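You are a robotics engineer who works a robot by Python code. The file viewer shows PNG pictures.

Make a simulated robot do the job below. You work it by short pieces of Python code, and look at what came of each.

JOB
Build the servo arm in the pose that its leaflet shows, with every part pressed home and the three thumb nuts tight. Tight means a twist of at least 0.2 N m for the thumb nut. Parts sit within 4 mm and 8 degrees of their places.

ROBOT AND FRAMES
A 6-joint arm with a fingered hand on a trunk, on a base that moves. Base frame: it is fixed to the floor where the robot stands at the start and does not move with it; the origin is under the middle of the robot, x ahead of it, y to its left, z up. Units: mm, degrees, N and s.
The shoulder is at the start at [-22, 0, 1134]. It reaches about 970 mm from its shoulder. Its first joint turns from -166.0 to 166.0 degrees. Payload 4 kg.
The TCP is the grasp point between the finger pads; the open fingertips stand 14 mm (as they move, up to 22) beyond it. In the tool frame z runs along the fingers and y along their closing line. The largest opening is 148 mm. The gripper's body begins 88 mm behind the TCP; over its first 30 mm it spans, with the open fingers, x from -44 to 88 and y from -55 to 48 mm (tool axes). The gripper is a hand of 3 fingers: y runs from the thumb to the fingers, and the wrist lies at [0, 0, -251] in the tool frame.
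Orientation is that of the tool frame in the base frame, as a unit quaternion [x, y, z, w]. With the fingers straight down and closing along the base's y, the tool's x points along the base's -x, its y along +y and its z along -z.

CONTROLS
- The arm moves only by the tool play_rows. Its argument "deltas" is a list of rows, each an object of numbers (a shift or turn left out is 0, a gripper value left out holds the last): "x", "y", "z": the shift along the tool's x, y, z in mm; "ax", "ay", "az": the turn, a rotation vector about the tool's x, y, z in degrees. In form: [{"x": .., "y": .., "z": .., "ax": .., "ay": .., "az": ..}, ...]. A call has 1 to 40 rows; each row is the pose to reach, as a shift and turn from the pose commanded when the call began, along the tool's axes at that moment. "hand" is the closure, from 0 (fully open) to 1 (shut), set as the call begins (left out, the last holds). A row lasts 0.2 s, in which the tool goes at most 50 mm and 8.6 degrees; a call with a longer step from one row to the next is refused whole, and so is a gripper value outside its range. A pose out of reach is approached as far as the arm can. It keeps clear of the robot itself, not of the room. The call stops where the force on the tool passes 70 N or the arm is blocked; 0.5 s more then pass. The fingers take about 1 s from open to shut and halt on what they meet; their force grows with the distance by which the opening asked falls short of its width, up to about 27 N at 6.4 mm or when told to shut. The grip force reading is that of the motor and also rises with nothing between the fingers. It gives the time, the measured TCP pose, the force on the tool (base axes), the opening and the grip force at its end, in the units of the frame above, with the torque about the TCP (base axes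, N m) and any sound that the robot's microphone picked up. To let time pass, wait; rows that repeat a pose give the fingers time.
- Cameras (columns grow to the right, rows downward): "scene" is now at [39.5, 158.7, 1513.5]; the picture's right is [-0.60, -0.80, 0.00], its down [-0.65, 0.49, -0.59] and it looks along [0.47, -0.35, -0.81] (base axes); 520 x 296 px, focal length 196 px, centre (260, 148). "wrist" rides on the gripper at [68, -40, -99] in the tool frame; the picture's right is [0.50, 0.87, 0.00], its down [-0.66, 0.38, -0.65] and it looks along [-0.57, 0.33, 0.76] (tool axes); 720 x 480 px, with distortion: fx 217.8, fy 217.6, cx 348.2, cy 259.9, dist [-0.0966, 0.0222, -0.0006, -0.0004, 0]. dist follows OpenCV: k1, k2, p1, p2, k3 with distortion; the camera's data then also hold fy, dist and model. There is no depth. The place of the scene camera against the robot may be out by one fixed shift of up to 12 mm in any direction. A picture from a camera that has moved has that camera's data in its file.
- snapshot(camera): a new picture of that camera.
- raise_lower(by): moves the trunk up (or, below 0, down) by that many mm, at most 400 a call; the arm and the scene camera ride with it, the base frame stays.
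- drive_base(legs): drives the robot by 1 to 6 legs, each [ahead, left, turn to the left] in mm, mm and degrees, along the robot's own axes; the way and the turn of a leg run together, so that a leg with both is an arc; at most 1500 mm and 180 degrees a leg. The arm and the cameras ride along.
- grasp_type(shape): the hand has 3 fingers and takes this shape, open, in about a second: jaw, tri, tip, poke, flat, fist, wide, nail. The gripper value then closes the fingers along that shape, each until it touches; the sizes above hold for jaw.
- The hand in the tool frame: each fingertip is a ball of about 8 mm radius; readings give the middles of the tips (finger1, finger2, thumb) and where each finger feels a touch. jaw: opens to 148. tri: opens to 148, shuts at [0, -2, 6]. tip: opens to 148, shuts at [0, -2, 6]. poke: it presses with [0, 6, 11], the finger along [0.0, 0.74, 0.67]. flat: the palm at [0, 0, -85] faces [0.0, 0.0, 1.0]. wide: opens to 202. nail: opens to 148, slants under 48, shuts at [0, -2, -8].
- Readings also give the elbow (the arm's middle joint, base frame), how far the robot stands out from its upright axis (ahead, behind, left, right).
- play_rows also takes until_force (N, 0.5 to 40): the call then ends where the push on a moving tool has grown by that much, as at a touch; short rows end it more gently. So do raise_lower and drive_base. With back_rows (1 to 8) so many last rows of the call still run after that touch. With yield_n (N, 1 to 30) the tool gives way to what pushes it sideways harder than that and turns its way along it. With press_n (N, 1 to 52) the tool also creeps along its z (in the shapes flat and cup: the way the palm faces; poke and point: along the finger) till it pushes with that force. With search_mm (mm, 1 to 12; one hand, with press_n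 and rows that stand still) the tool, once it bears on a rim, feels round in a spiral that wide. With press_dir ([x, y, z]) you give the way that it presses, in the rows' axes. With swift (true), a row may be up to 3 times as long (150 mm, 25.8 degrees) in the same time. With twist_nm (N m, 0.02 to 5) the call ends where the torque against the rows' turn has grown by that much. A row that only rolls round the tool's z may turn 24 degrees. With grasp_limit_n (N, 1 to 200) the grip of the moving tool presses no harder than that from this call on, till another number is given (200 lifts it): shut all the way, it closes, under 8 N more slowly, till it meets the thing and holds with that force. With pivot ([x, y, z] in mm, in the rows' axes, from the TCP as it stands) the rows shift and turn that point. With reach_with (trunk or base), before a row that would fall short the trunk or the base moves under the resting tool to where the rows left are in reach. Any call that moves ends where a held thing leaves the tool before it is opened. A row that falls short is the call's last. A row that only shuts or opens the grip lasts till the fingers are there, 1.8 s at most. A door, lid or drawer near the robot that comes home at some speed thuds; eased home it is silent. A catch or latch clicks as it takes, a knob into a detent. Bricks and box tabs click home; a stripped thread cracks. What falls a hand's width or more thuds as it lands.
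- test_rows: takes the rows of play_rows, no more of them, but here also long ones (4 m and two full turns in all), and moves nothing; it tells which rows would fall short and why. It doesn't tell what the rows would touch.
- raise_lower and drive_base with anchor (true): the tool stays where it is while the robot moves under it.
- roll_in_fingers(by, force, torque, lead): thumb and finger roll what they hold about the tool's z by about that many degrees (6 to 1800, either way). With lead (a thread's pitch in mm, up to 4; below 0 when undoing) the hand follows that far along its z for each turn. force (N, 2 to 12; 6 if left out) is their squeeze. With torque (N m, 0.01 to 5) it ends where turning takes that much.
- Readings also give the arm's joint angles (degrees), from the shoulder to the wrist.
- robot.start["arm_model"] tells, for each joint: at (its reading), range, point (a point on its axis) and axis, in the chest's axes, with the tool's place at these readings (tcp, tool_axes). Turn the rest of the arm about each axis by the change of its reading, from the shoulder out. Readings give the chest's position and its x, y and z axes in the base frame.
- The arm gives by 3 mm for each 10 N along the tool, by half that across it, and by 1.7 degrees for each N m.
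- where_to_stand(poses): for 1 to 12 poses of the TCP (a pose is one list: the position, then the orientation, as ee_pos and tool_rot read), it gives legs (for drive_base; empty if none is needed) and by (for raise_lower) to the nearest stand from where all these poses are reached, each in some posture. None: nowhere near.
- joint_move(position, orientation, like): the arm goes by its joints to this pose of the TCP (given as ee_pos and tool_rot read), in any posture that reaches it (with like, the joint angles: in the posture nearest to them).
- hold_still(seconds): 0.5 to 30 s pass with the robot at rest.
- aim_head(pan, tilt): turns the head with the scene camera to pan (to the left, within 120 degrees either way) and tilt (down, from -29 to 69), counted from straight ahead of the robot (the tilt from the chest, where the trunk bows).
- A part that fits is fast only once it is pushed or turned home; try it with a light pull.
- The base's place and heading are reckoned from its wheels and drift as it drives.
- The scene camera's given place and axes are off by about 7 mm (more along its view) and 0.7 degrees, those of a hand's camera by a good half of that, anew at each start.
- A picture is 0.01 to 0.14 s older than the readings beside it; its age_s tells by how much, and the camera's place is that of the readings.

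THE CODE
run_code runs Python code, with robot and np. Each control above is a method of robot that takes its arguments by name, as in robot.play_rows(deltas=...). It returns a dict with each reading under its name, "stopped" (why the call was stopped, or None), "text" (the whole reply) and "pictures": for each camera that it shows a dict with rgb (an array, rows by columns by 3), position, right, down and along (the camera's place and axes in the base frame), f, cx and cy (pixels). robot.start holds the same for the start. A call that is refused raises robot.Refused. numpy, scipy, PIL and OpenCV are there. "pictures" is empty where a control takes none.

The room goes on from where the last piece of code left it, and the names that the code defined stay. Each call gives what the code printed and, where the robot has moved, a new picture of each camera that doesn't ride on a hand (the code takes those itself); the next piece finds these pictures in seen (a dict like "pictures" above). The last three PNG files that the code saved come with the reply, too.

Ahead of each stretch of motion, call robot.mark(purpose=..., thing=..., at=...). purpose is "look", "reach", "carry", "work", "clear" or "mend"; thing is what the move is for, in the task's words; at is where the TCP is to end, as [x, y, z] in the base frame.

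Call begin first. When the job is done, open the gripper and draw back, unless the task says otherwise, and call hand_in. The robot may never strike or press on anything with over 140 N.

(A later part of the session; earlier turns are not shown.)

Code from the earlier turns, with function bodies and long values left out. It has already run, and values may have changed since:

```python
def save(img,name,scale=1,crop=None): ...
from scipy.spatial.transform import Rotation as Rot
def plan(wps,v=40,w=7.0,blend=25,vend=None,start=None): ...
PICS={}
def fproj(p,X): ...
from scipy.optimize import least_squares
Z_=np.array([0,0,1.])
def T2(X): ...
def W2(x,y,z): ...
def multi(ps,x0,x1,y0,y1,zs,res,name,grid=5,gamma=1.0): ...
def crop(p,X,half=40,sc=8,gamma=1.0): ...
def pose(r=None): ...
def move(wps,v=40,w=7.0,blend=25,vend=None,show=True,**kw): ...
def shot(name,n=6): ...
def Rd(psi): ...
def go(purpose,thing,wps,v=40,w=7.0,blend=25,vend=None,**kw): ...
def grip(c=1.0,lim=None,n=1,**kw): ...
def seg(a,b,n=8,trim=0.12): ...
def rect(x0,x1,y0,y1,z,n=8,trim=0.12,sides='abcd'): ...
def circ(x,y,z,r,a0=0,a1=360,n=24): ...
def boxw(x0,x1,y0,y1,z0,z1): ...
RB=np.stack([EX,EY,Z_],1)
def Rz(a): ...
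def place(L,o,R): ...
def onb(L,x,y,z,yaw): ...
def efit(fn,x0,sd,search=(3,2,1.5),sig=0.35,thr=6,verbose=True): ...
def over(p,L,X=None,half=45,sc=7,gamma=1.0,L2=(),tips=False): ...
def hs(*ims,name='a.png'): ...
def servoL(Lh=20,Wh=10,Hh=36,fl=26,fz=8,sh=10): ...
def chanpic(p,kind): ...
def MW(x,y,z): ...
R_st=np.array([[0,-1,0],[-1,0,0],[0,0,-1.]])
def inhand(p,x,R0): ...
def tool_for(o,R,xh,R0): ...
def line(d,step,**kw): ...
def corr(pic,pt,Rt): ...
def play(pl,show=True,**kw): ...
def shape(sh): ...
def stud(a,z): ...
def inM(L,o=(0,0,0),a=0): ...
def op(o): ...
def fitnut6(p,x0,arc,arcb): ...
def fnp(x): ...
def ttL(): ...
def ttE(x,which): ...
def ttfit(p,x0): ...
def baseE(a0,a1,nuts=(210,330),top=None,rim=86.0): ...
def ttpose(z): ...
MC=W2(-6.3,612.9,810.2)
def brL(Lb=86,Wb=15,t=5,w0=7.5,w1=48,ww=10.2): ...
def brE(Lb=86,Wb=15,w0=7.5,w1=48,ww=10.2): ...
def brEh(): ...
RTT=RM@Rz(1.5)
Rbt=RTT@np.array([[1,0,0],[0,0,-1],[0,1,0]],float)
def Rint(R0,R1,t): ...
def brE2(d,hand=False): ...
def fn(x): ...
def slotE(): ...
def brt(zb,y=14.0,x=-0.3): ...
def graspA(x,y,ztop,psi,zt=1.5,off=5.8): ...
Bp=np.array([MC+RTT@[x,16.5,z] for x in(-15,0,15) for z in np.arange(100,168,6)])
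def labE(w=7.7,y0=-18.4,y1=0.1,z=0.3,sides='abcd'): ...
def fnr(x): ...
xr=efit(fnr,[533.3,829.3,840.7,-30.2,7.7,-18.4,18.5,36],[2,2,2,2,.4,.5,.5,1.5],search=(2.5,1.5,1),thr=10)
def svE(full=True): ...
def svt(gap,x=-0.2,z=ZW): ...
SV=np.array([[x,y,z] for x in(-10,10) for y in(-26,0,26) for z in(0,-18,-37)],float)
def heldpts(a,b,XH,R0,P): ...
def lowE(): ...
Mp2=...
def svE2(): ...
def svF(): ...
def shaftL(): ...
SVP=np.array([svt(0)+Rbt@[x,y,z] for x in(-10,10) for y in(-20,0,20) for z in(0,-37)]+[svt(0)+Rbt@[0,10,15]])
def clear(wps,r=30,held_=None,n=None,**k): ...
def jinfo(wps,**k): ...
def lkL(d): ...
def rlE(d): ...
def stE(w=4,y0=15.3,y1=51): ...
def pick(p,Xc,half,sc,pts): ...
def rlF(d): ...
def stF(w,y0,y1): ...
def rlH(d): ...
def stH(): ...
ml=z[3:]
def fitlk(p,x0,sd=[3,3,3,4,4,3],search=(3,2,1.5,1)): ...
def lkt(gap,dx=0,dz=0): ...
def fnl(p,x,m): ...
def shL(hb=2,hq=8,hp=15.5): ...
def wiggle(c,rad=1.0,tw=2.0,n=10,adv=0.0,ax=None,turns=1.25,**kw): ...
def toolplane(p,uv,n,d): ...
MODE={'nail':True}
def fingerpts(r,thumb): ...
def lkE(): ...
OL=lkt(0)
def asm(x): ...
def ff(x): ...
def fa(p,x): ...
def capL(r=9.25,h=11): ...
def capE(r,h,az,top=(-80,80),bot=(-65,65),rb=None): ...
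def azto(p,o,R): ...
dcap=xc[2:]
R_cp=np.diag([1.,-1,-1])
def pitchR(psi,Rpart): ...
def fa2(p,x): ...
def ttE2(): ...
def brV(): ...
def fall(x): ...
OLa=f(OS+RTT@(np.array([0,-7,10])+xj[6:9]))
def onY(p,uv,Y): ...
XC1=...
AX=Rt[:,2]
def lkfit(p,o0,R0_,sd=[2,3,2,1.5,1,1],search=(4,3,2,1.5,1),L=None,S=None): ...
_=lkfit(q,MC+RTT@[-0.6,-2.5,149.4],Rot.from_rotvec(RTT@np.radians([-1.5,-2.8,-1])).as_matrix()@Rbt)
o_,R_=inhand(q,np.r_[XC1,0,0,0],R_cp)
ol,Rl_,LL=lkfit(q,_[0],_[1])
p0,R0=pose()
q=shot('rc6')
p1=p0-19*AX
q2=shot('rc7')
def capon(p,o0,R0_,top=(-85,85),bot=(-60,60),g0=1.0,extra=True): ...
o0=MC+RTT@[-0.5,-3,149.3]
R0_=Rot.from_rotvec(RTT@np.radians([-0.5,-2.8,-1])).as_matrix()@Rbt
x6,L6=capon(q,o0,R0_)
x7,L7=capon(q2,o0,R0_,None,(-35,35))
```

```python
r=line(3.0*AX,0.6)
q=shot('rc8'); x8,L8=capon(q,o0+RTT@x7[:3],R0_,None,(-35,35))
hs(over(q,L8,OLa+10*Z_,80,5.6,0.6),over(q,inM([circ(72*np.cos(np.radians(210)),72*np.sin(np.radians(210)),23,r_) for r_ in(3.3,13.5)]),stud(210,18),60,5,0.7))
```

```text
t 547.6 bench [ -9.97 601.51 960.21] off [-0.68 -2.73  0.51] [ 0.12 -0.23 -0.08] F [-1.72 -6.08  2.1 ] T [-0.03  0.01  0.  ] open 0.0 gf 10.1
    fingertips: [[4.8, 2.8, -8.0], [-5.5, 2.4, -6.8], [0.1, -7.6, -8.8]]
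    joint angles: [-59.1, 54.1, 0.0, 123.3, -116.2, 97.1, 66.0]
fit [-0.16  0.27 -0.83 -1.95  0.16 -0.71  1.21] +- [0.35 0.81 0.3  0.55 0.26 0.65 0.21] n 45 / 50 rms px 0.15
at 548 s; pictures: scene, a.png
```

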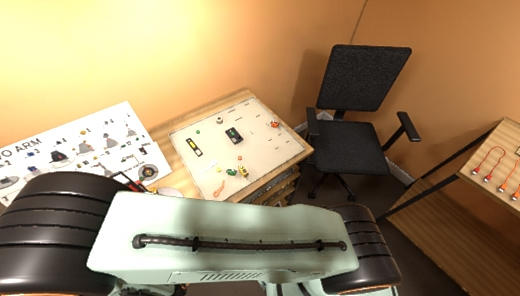

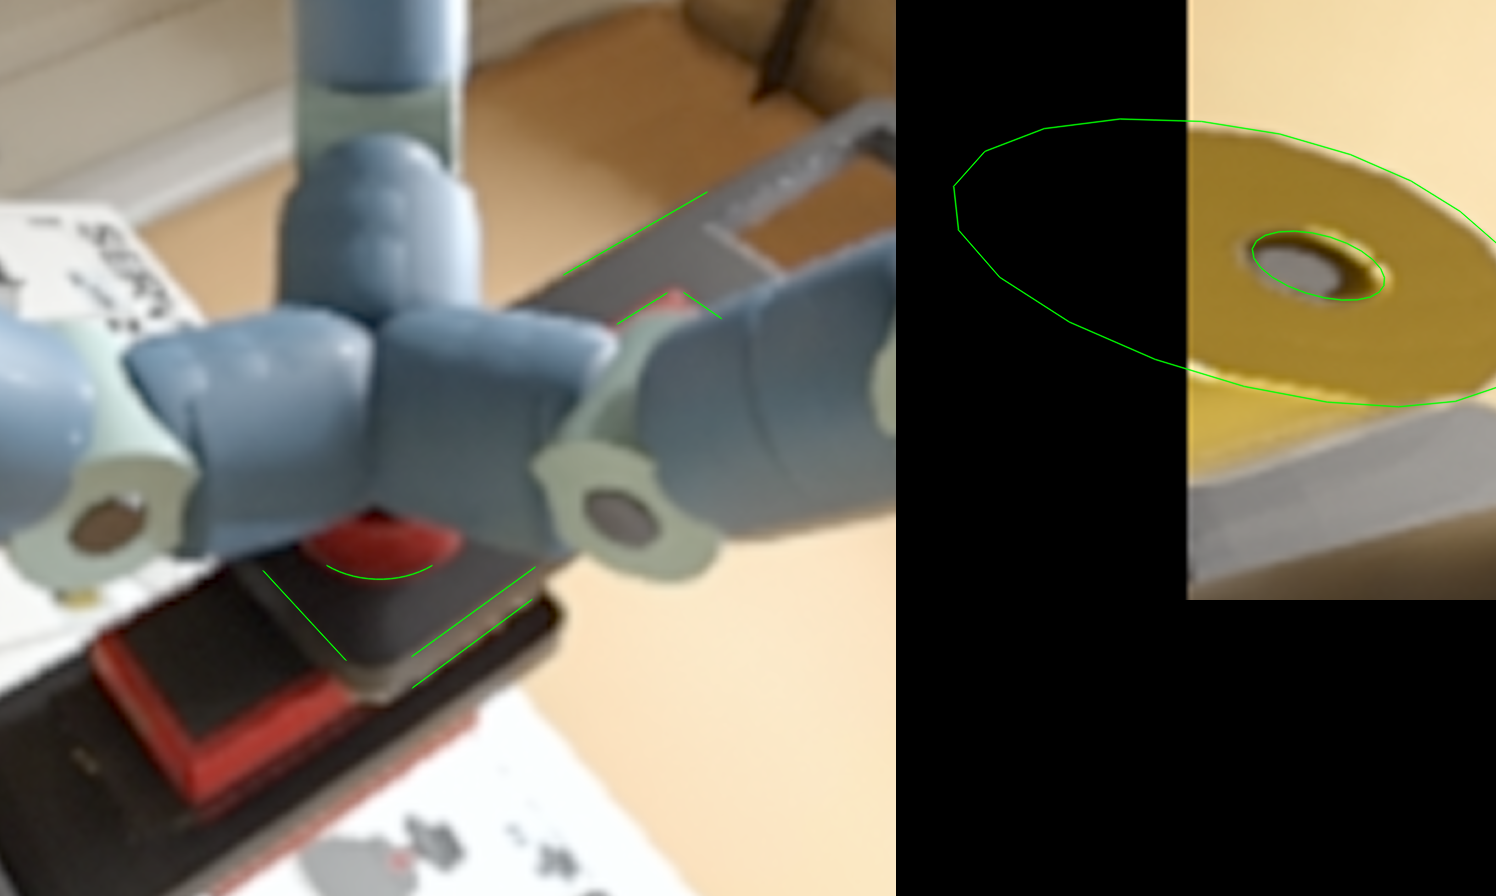

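```python
r=line(2.5*AX,0.6)
q=shot('rc9'); x9,L9=capon(q,o0+RTT@(x7[:3]+[0,1.5,0]),Rot.from_rotvec(RTT@np.radians([-2,0,0])).as_matrix()@R0_,None,(-35,35))
Lb_=place(boxw(-19,19,10,23,81,100.7)+[circ(0,0,81,30,n=40)],MC,RTT)
hs(over(q,L9+Lb_,OLa-25*Z_,130,4,0.6),over(q,inM([circ(72*np.cos(np.radians(210)),72*np.sin(np.radians(210)),23,r_) for r_ in(3.3,13.5)]),stud(210,18),60,5,0.7))
```

```text
t 548.6 bench [-10.45 602.38 961.03] off [-1.38 -4.35  1.29] [ 0.06 -0.19 -0.05] F [-0.31 -7.61  1.2 ] T [-0.07 -0.02  0.  ] open 0.0 gf 10.0
    fingertips: [[4.8, 2.8, -8.0], [-5.9, 3.1, -6.4], [0.1, -7.6, -8.8]]
    joint angles: [-59.0, 54.0, 0.0, 123.2, -116.3, 96.9, 65.8]
fit [-0.73 -0.1  -0.27 -0.89  0.01 -0.71  1.1 ] +- [0.35 0.82 0.3  0.58 0.29 0.66 0.21] n 44 / 50 rms px 0.17
at 549 s; pictures: scene, a.png
```

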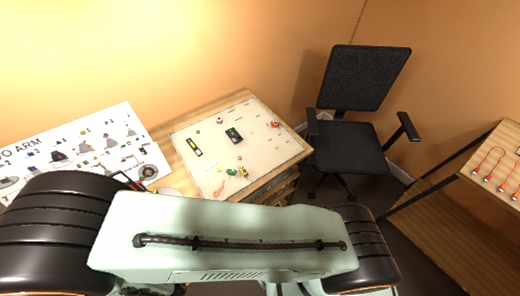

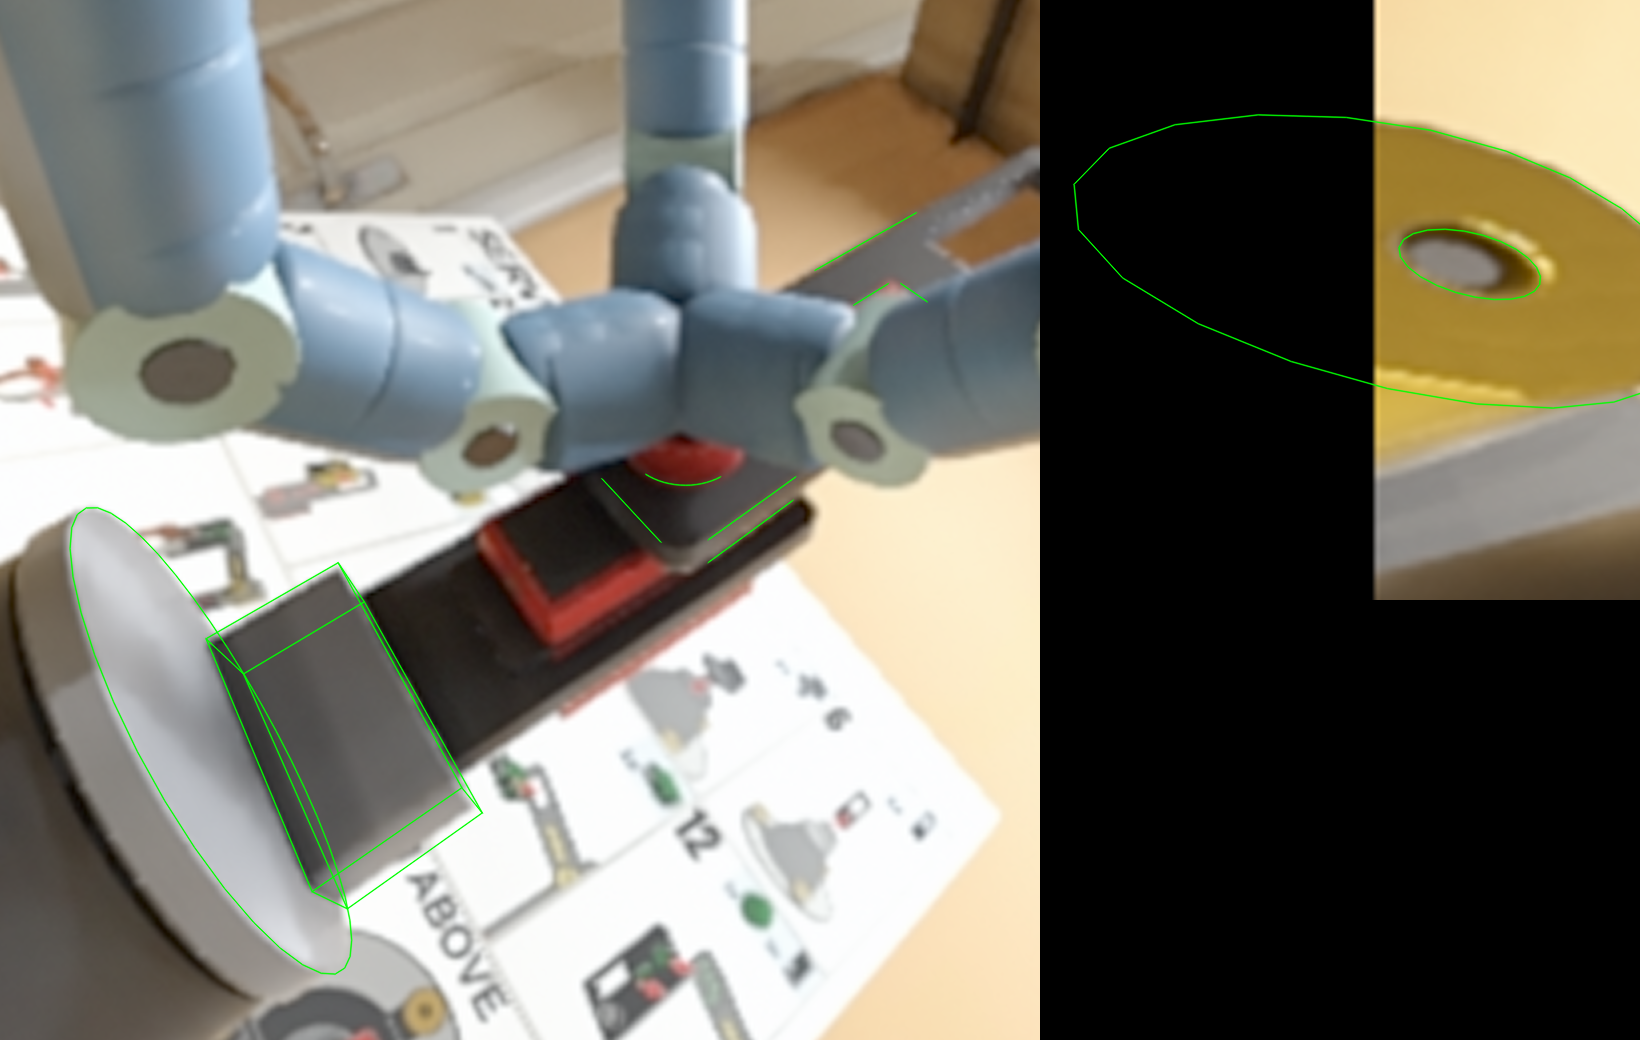

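```python
r=line(2.4*AX,0.6)
q=shot('rc10'); x9,L9=capon(q,o0+RTT@(x7[:3]+[0,2.5,0]),Rot.from_rotvec(RTT@np.radians([-2.5,0,0])).as_matrix()@R0_,None,(-35,35))
hs(over(q,L9+Lb_,OLa-25*Z_,130,4,0.6),over(q,inM([circ(72*np.cos(np.radians(210)),72*np.sin(np.radians(210)),23,r_) for r_ in(3.3,13.5)]),stud(210,18),60,5,0.7))
```

```text
t 549.7 bench [-10.29 603.66 961.35] off [-1.43 -5.46  1.57] [ 0.07 -0.25  0.03] F [ -0.77 -10.99   2.1 ] T [-0.09  0.03  0.02] open 0.0 gf 10.6
    fingertips: [[4.8, 2.8, -8.0], [-4.9, 2.9, -8.5], [0.1, -7.6, -8.8]]
    joint angles: [-58.7, 53.9, 0.0, 123.1, -116.7, 96.8, 65.6]
    heard: snap
fit [-0.96 -0.16  0.14 -1.08  0.23 -0.42  1.12] +- [0.35 0.82 0.31 0.57 0.29 0.66 0.21] n 43 / 50 rms px 0.15
at 550 s; pictures: scene, a.png
```

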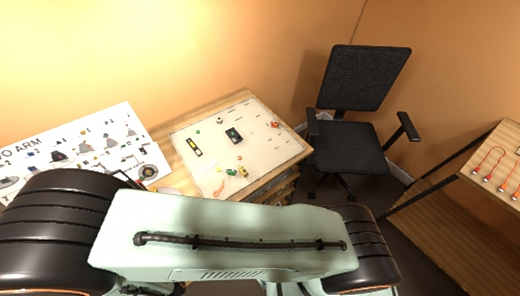

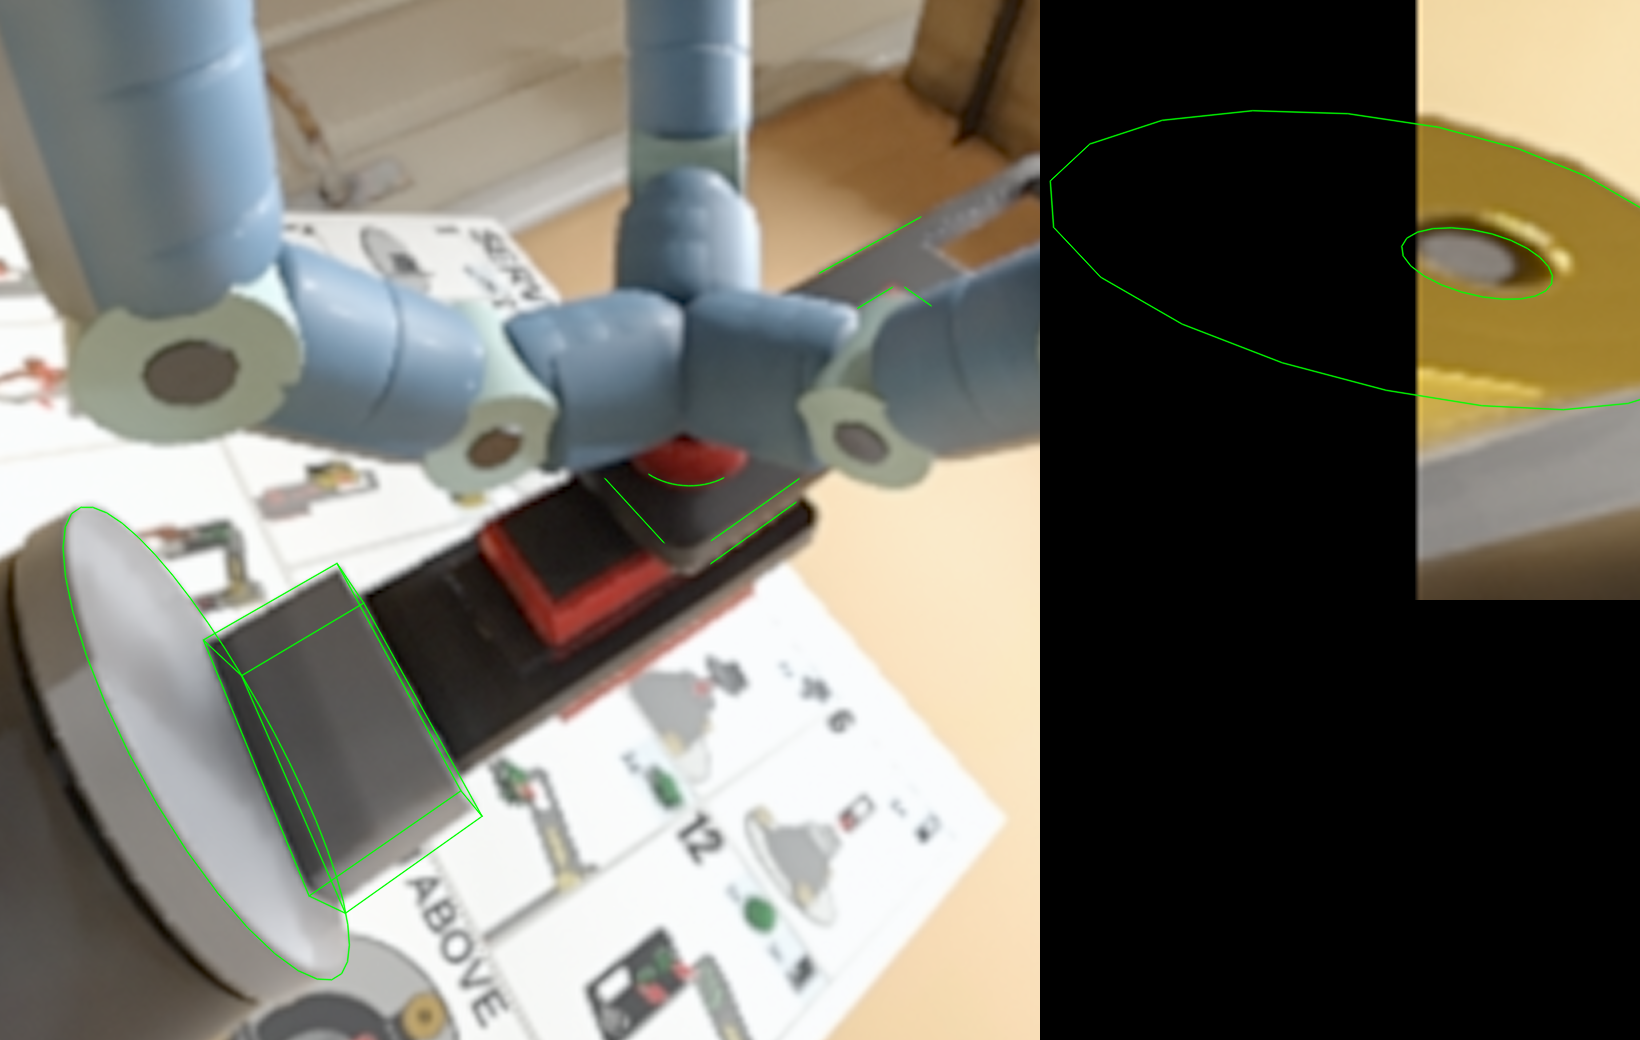

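```python
p0,R0=pose(); Rs_=Rd(0)
pg=graspA(314,559.5,841.3,0)
w1=[(p0-22*AX,R0),(p0-42*AX+W2(12,0,12),Rint(R0,Rs_,0.1))]
go('clear','red cap',w1,v=25,blend=10,vend=15,hand=op(40))
q=shot('rc11')
p0,R0=pose()
wps=[(MW(75,-62,170),Rint(R0,Rs_,0.45)),(W2(170,570,940),Rint(R0,Rs_,0.85)),(pg+W2(-20,0,70),Rs_),(pg+W2(0,0,48),Rs_)]
jinfo(wps,blend=35); print(clear(wps,r=28,blend=35))
hs(crop(q,OLa+20*Z_,130,4,0.6)[0],name='b.png')
```

```text
t 551.0 bench [ -0.77 565.49 971.7 ] off [-0.17 -1.8   0.64] [ 0.04 -0.06  0.3 ] F [0.21 0.73 0.9 ] T [ 0.01  0.02 -0.02] open 38.1 gf 0.1
    fingertips: [[23.8, 14.5, -7.4], [-24.6, 13.9, -8.3], [0.0, -27.8, -8.1]]
    joint angles: [-64.1, 45.7, 0.0, 130.4, -110.0, 87.8, 66.3]
rows 16 minJ5 20.0 steps [ 7.  6.  3. 23.  8. 27.] J6 -93.0 66.0 end [  2.  21. 128.   1.  23. -93.   0.]
[ 27.  28.  30.  35.  41.  45.  48.  53.  70.  92. 117. 151. 179. 202. 213. 217.]
at 551 s; pictures: scene, b.png
```

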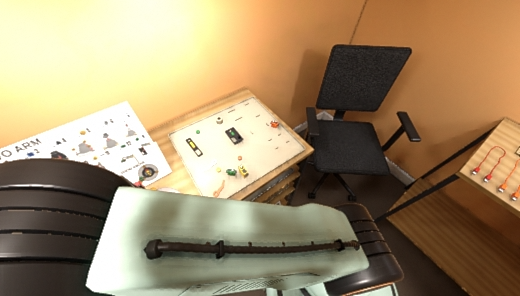

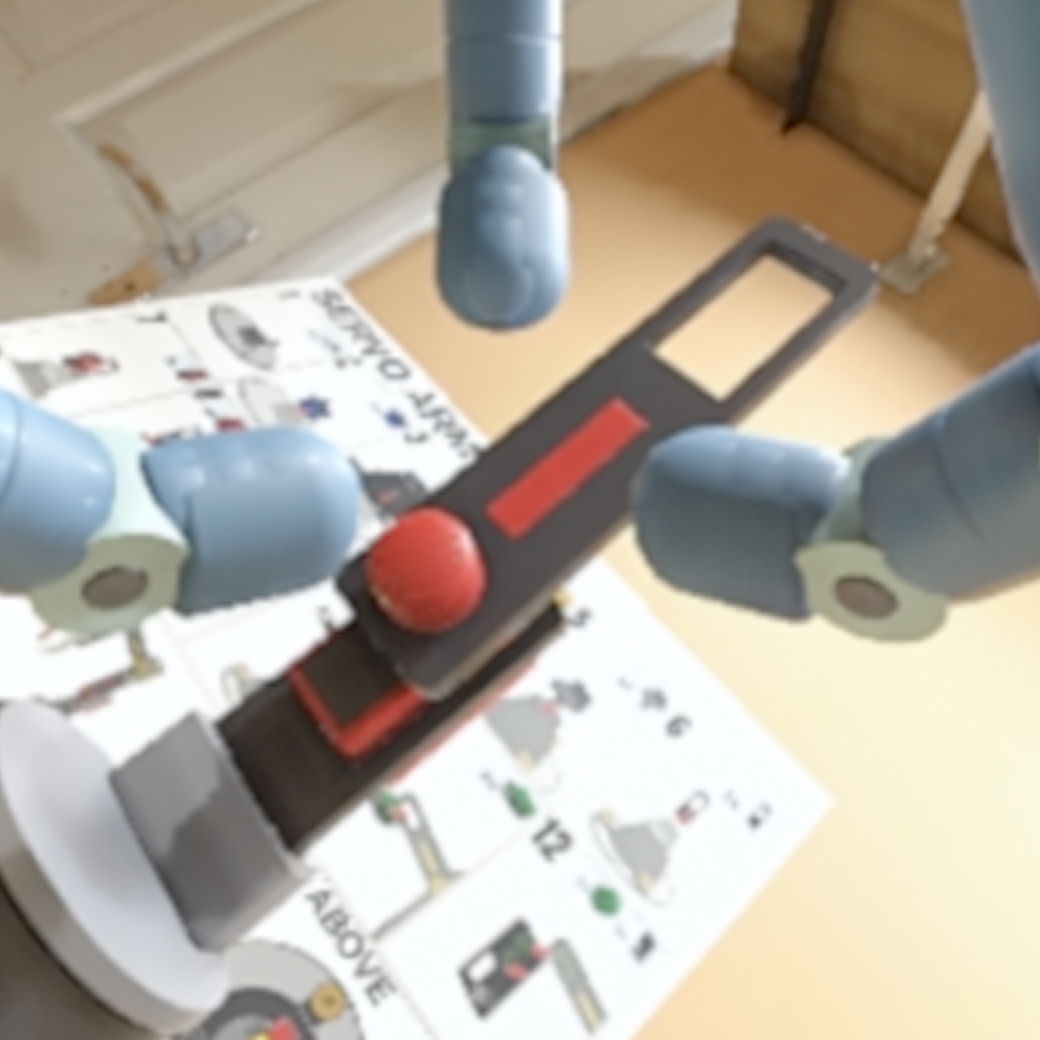

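```python
go('reach','yellow servo',wps,blend=35,hand=op(110))
shape('tip'); MODE['nail']=False
q=shot('ye0'); save(q['rgb'][::-1,::-1].copy(),'b.png',2)
def gsvL(Lh=16,Wh=8,Hh=30,fl=22,fz=7,sh=8): return boxw(-Wh,Wh,-Lh,Lh,-Hh,0)+rect(-Wh,Wh,-fl,fl,-fz,2,0)+[circ(0,sh,1,6.5),circ(0,sh,14,3)]
hs(over(q,onb(servoL(),314,559.5,841.3,0)+onb(gsvL(),274.5,584,834,-137),W2(298,570,830),half=80,sc=6,gamma=0.8),crop(q,W2(298,570,830),80,6,0.8)[0])
```

```text
t 554.6 bench [308.41 557.65 890.74] off [ 0.21 -1.85 -0.06] [-0.06  0.13 -0.07] F [ 0.77  0.3  -0.6 ] T [0.01 0.04 0.  ] open 109.8 gf 0.1
    fingertips: [[54.0, 31.1, 6.6], [-55.2, 30.9, 6.2], [0.6, -63.0, 6.6]]
    joint angles: [2.3, 21.3, 0.0, 128.6, 1.1, 23.1, -93.4]
tip [[70.7, 41.2, 6.0], [-71.1, 41.6, 5.9], [-0.1, -82.4, 5.5]] 146.9 None
at 555 s; pictures: scene, b.png, a.png
```

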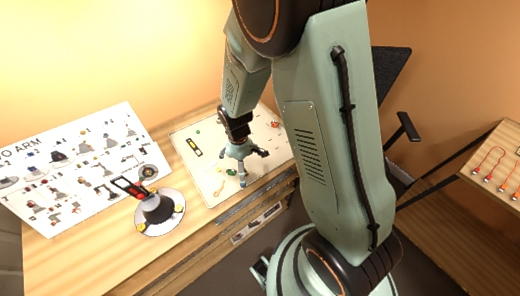

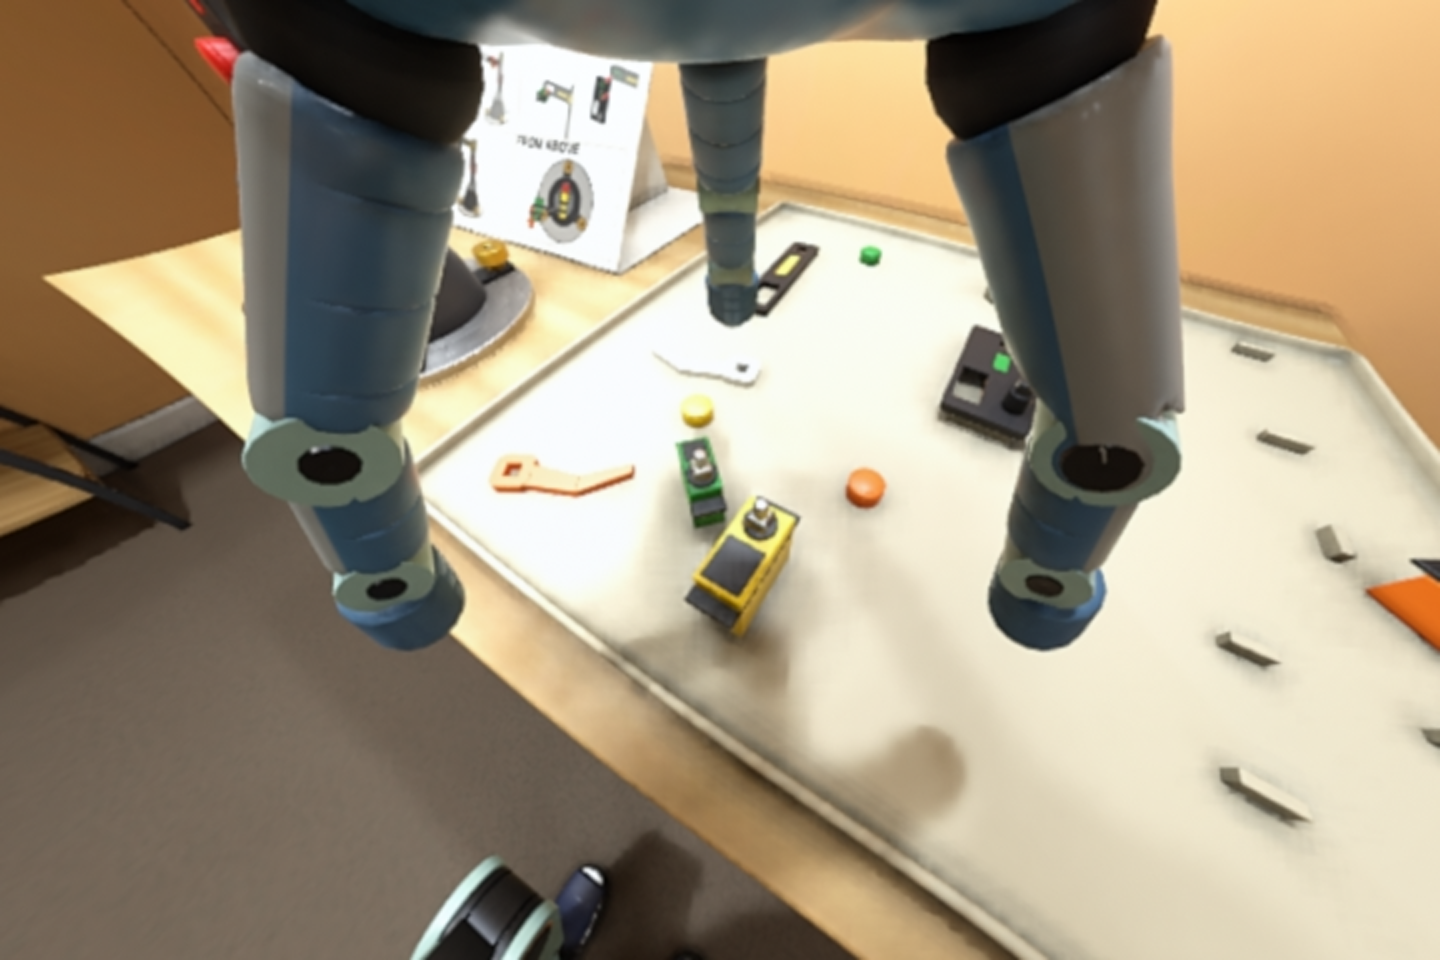

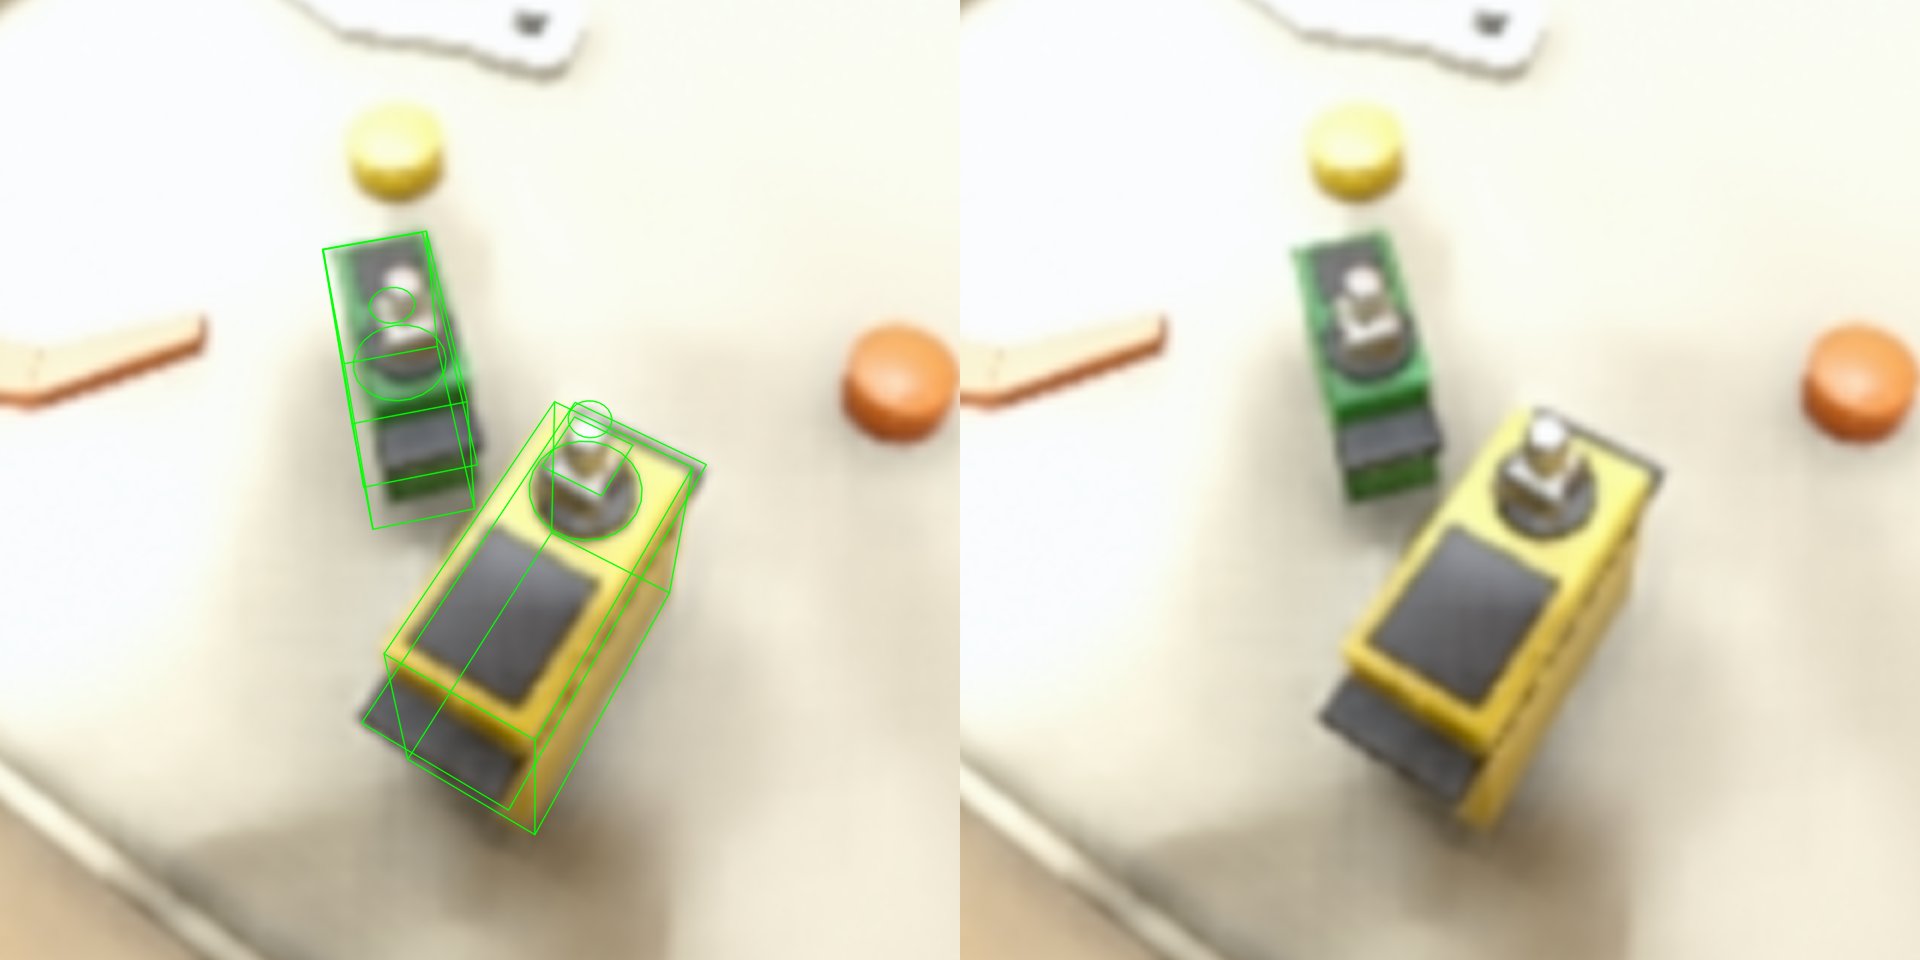

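```python
xy=efit(lambda x:[(chanpic(q,'y'),onb(labE(xr[4],xr[5],xr[5]+xr[6]),*x))],[314,559.5,841.4,0],[2,2,.3,2],search=(2.5,1.5,1),thr=8)
multi([PICS[k] for k in('ye0','rl4','rl0','tray0')],250,302,560,612,[833,836],9,'a.png',grid=5,gamma=0.8)
```

```text
fit [313.85 559.43 841.32  -1.56] +- [0.13 0.12 0.28 0.59] n 32 / 32 rms px 0.08
at 555 s; pictures: a.png
```

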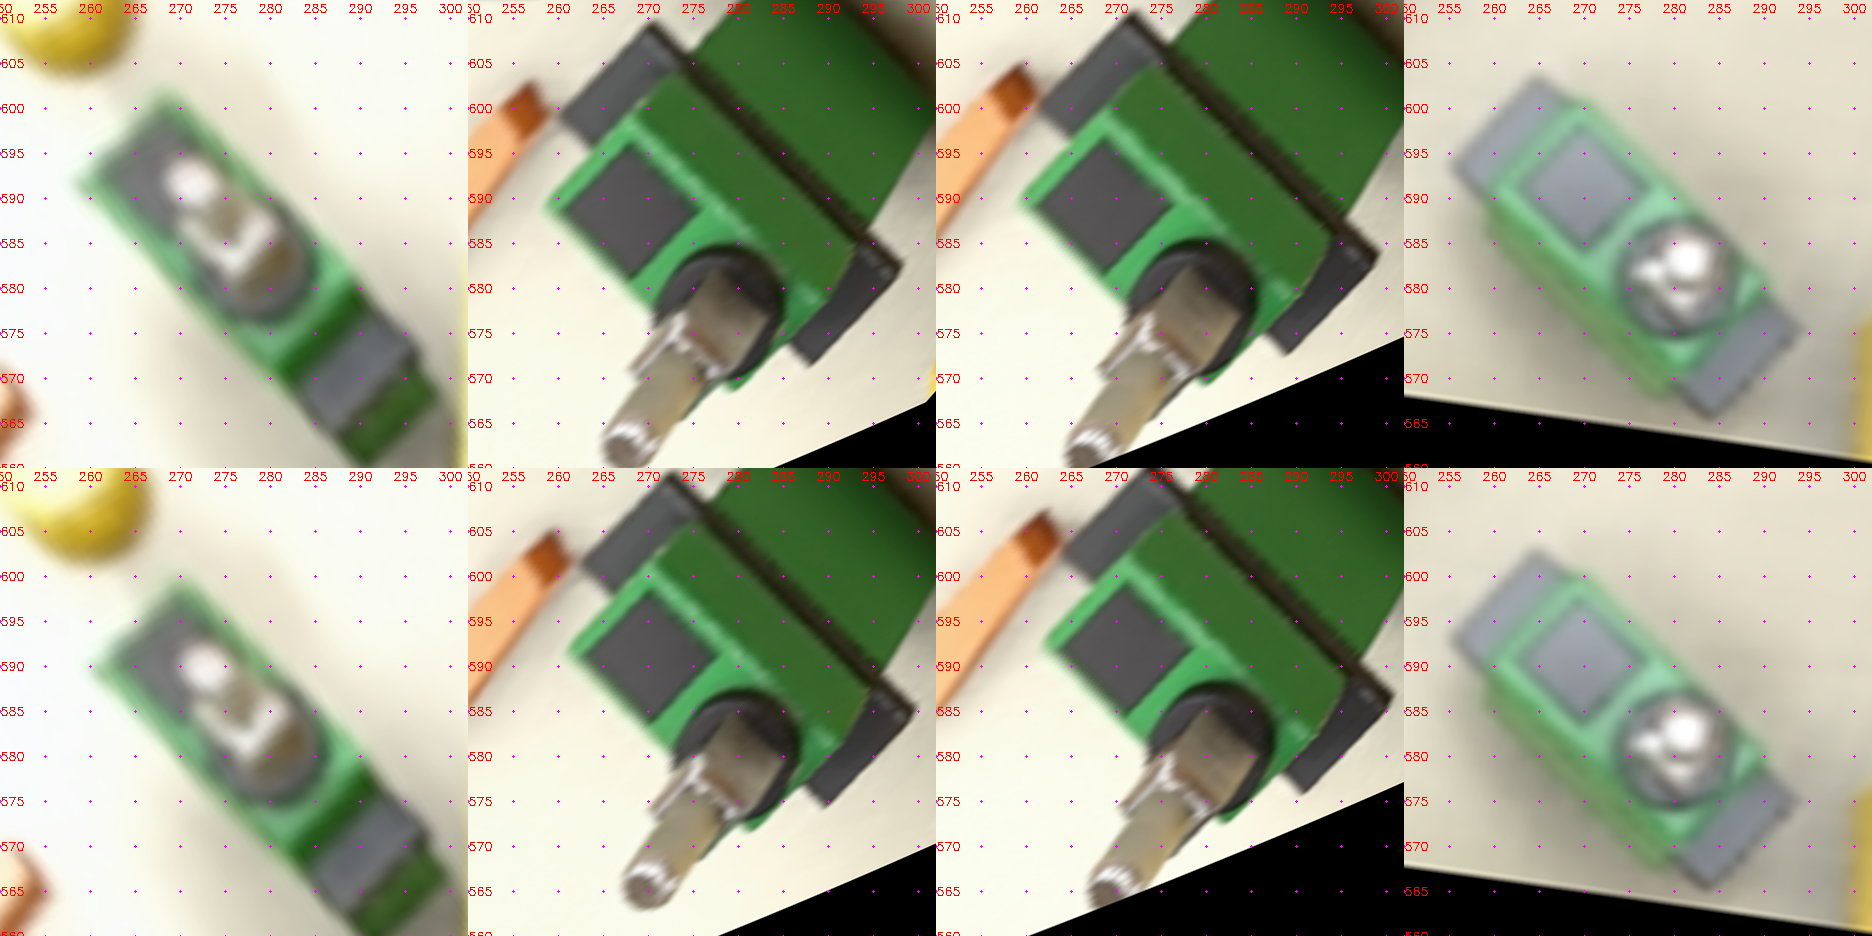

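```python
pt=graspA(xy[0],xy[1],841.3,xy[3],2.0,4.8);Rt=Rd(xy[3]-3)
pc,Rc=corr(q,pt,Rt); p0,R0=pose()
robot.mark(purpose='reach',thing='yellow servo',at=[float(x) for x in pc])
r=play([(pc+(p0-pc)*f+Z_*0,Rint(Rc,R0,max(0,2*f-1))) if f>0.5 else (pc+Z_*f*(p0-pc)[2],Rc) for f in(0.96,0.88,0.78,0.67,0.56,0.46,0.38)],hand=op(43),grasp_limit_n=18)
q1=shot('ye1')
xy1=efit(lambda x:[(chanpic(q1,'y'),onb(labE(xr[4],xr[5],xr[5]+xr[6]),*x))],xy,[2,2,.3,2],search=(2.5,1.5,1),thr=8)
hs(over(q1,onb(servoL(),*xy1)+onb(gsvL(15,7,30,21,7,7),274.8,584.7,834,-136),W2(298,570,835),half=80,sc=6,gamma=0.8,tips=True))
```

```text
t 557.3 bench [309.42 559.98 861.7 ] off [ 0.47 -1.04  0.55] [-0.12  0.15 -0.14] F [ 0.32 -0.16  0.3 ] T [0.03 0.   0.01] open 49.2 gf 7.8
    fingertips: [[26.4, 14.4, 5.5], [-27.4, 16.4, 5.7], [0.1, -34.5, 6.2]]
    joint angles: [2.4, 25.9, 0.0, 128.0, 1.1, 19.1, -88.9]
fit [313.81 559.17 841.37  -1.8 ] +- [0.12 0.14 0.26 0.52] n 32 / 32 rms px 0.08
at 557 s; pictures: scene, a.png
```

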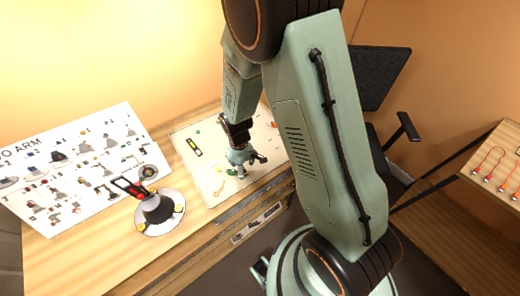

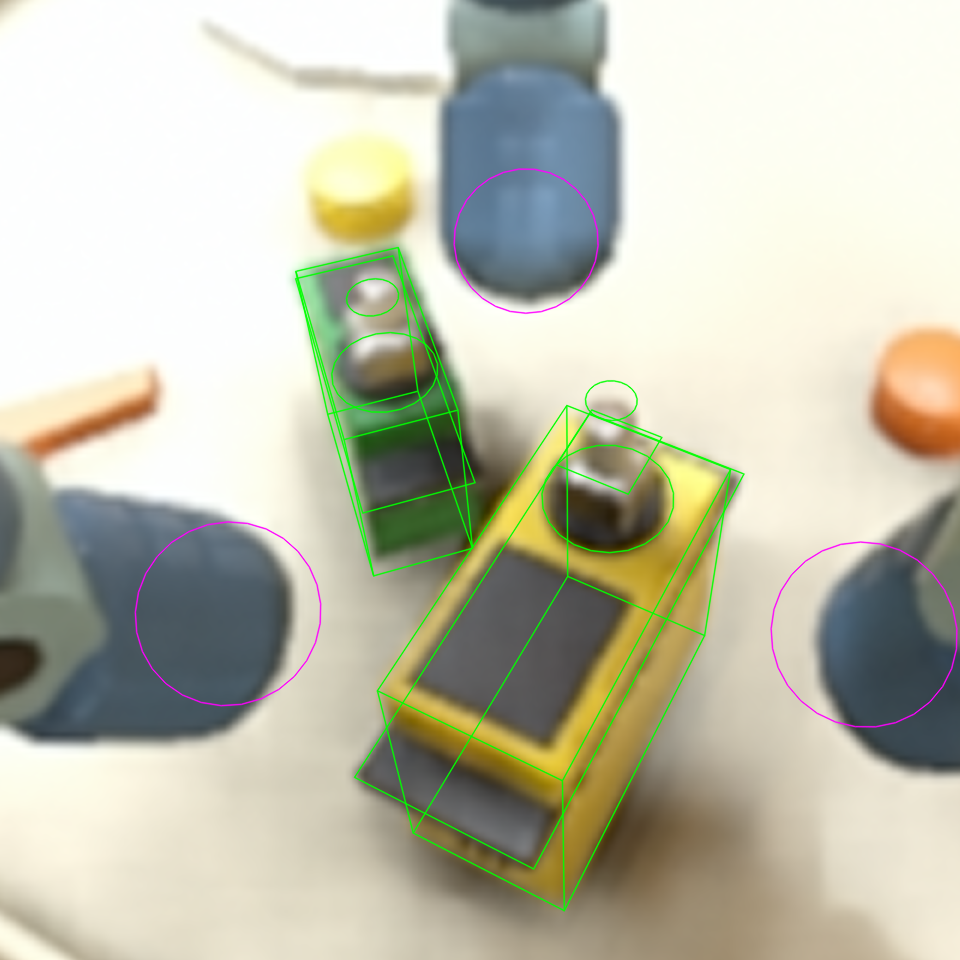

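```python
pt=graspA(xy1[0],xy1[1],841.3,xy1[3],2.0,4.8);Rt=Rd(xy1[3]-3)
pc,Rc=corr(q1,pt,Rt)
r=move([(pc,Rc)],v=5,vend=3,hand=op(43),until_force=2.5)
q1=shot('ye2')
x0=np.r_[q1['R'].T@(W2(*xy1[:3])-q1['tcp']),Rot.from_matrix(q1['R'].T@RB@Rz(xy1[3])@R_st.T).as_rotvec(degrees=True)]; print(x0)
X1=efit(lambda x:[(chanpic(q1,'y'),place(svE(),*inhand(q1,x,R_st)))],x0,[2,2,2,3,3,3],search=(2.5,1.5,1),thr=8)
if not r['stopped']:
    r=grip(1.0,lim=18,n=1)
q2=shot('ye3')
X2=efit(lambda x:[(chanpic(q2,'y'),place(svE2(),*inhand(q2,x,R_st)))],[1.2,-6,-1,-6.3,-.5,0],[2,2,2,5,5,4],search=(5,4,2.5,1.5,1),thr=8)
G=onb(gsvL(15,7,30,21,7,7),274.8,584.7,834,-136)
hs(over(q1,place(svE(),*inhand(q1,X1,R_st))+G,half=70,sc=6,gamma=0.7,tips=True),over(q2,place(svE2(),*inhand(q2,X2,R_st))+G,half=70,sc=6,gamma=0.7))
```

```text
t 558.7 bench [308.9  559.48 843.39] off [ 0.38 -1.14  0.27] [ 0.16 -0.11  0.07] F [-0.05  0.4   0.  ] T [ 0.05 -0.    0.  ] open 43.1 gf 0.1
    fingertips: [[25.2, 15.2, 6.1], [-25.7, 15.6, 5.9], [0.5, -29.5, 5.7]]
    joint angles: [2.1, 28.5, 0.0, 128.2, 0.1, 15.9, -87.7]
[-0.11 -4.53  2.05 -0.25  0.33 -2.85]
fit [ 0.29 -5.13  1.62 -0.24  0.47 -2.71] +- [0.18 0.14 0.34 0.19 0.24 0.46] n 45 / 46 rms px 0.12
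t 559.8 bench [308.81 559.41 843.39] off [ 0.28 -1.2   0.27] [ 0.16 -0.11  0.07] F [ 1.04 -0.27 -0.4 ] T [-0.01  0.01  0.02] open 25.4 gf 18.4
    mean force: [-0.02, -0.06, 0.02]
    fingertips: [[15.0, 11.3, 4.7], [-15.3, 11.1, 4.4], [-0.2, -19.9, 6.3]]
    touch: [[15.3, 5.1, 5.5], [-14.0, 5.4, 4.4], [0.1, -15.2, 6.3]]
    joint angles: [2.1, 28.5, 0.0, 128.2, 0.1, 15.9, -87.7]
fit [-0.1  -3.59  3.7  -9.22 -3.81 -4.3 ] +- [0.23 0.18 0.45 0.22 0.23 0.61] n 43 / 46 rms px 0.19
at 560 s; pictures: scene, a.png
```

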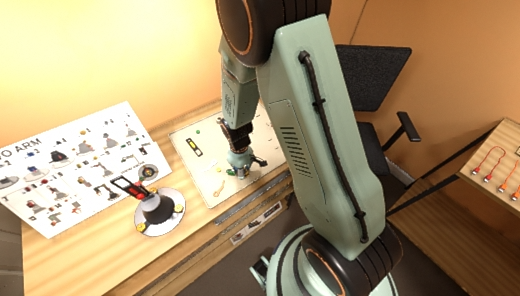

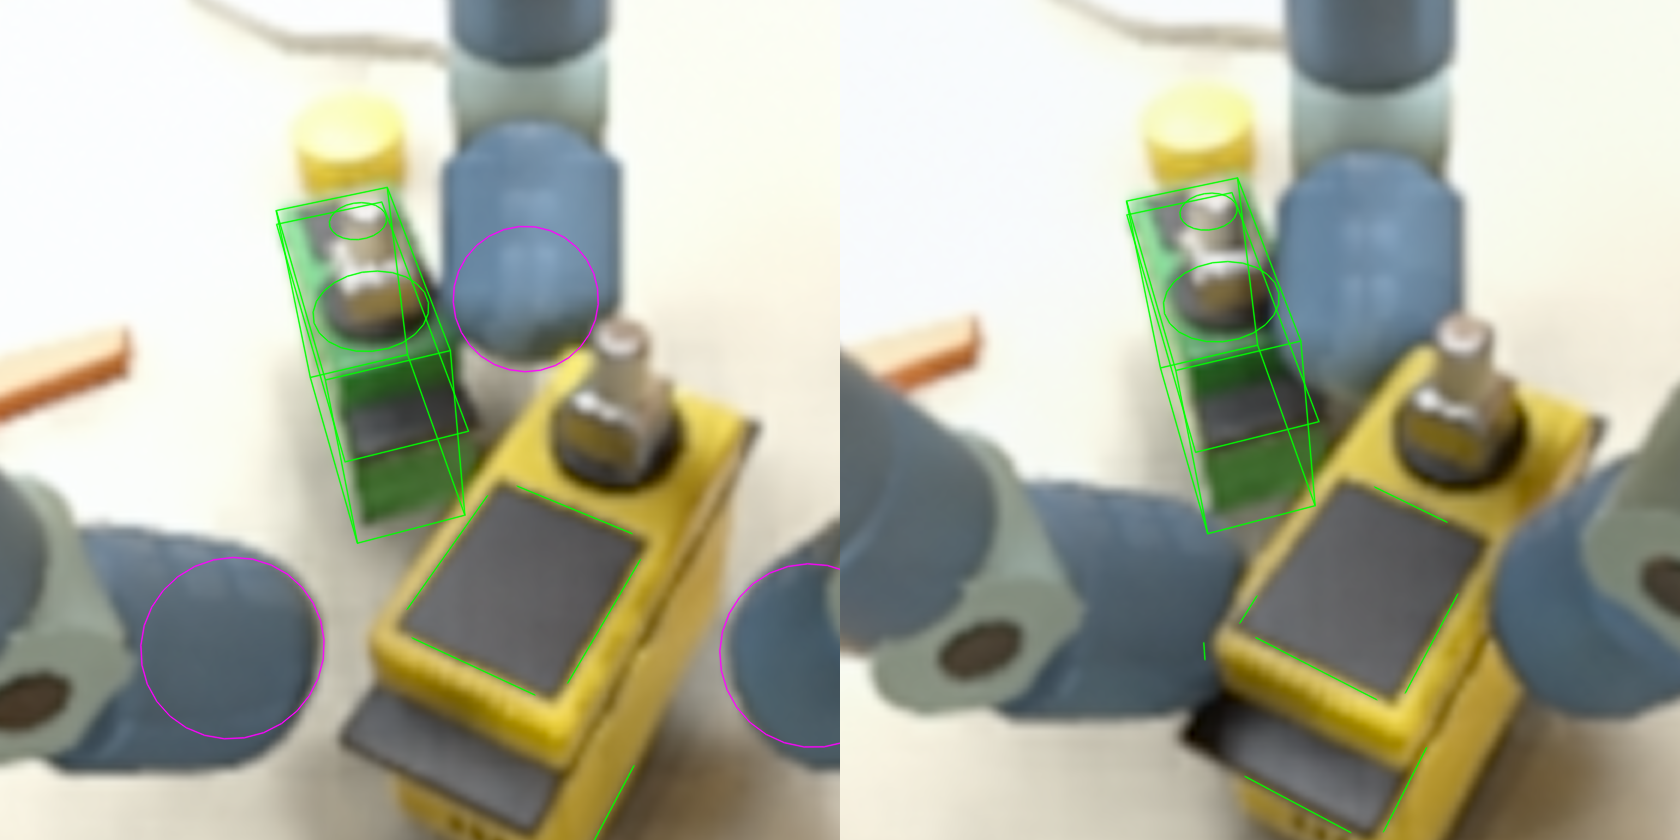

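```python
X2=efit(lambda x:[(chanpic(q2,'y'),place(svE(),*inhand(q2,x,R_st)))],X1,[2,2,2,5,5,4],search=(4,2.5,1.5,1),thr=8)
def lkall():
    Wl,Wr,h,w0,ww,sw,s0,s1,t=ml
    L=[seg((-Wl,15,-.5),(-Wl,108,-.5),18,0),seg((Wr,-8,-t),(Wr,10,-t),6,0),seg((Wr,62,-t),(Wr,108,-t),10,0),seg((-6,w0,0),(8,w0,0),6,0),seg((-ww,w0+4,-t),(-ww,100,-t),8,0),seg((ww,w0+4,0),(ww,100,0),8,0),seg((-8,106,-t),(6,106,-t),6,0)]
    return L,lkE()[1]
pr=PICS['rc11']
uv=pick(pr,OLa+20*Z_,130,4,[(488,508),(516,538),(619,398),(648,423),(722,401),(765,252),(835,296)])
P3=np.array([(-4.26,15.95,.2),(4.26,15.95,.2),(-4.26,50.7,.2),(4.26,50.7,.2),(10.6,64.84,0),(-10.6,106,-5.7),(10.6,106,-3)])
def lpose(x): return OL+RTT@x[:3],Rot.from_rotvec(RTT@x[3:6],degrees=True).as_matrix()@Rbt
xk=least_squares(lambda x:np.r_[(fproj(pr,lpose(x)[0]+P3@lpose(x)[1].T)-uv).ravel()/0.5,x/[1,2,1,3,3,2]],np.zeros(6)).x
xk=efit(lambda x:[(pr,place(lkall()[0],*lpose(x))),(chanpic(pr,'r'),place(lkall()[1],*lpose(x)))],xk,[1,2,1,3,3,2],search=(2,1.5,1))
ok_,Rk=lpose(xk); WK=ok_+Rk@[0,85.4,0]; print('window',RTT.T@(WK-MC))
LKP=ok_+np.array([[x,y,z] for x in(-15,0,15) for y in np.arange(-13,114,9) for z in(0,-6)]+[[0,0,10]])@Rk.T
Mp=np.vstack([Mp2,Bp,SVP,LKP])
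ph,Rh=tool_for(WK+Rk@[3,8,10+47],Rk,X2,R_st)
p0,R0=pose()
wps=[(p0+W2(0,0,70),R0),(W2(190,560,1000),Rint(R0,Rh,0.12)),(ph+W2(50,-5,5),Rint(R0,Rh,0.65)),(ph,Rh)]
jinfo(wps,blend=25); print(clear(wps,r=20,held_=(X2,R_st,SV),blend=25)); print([T2(a).round() for a,b in plan(wps,blend=25)[:5]])
```

```text
fit [ 1.57 -5.11  1.24  0.21  0.39 -2.52] +- [0.18 0.15 0.35 0.19 0.24 0.48] n 46 / 46 rms px 0.15
fit [-3.08  0.25 -0.66  2.42 -2.03  0.04] +- [0.42 0.8  0.24 0.33 0.19 0.51] n 84 / 90 rms px 0.16
window [ -5.51  -5.91 234.4 ]
rows 19 minJ5 18.0 steps [ 7.  6.  3. 21.  9. 26.] J6 -88.0 83.0 end [ -68.   41.  131. -108.   97.   83.    0.]
[209. 219. 220. 203. 177. 149. 131. 113.  93.  76.  61.  48.  37.  24.  17.  16.  18.  20.  20.]
[array([309., 561., 859.]), array([308., 561., 891.]), array([294., 561., 923.]), array([262., 560., 947.]), array([230., 560., 971.])]
at 560 s; pictures: none, as the robot has not moved
```

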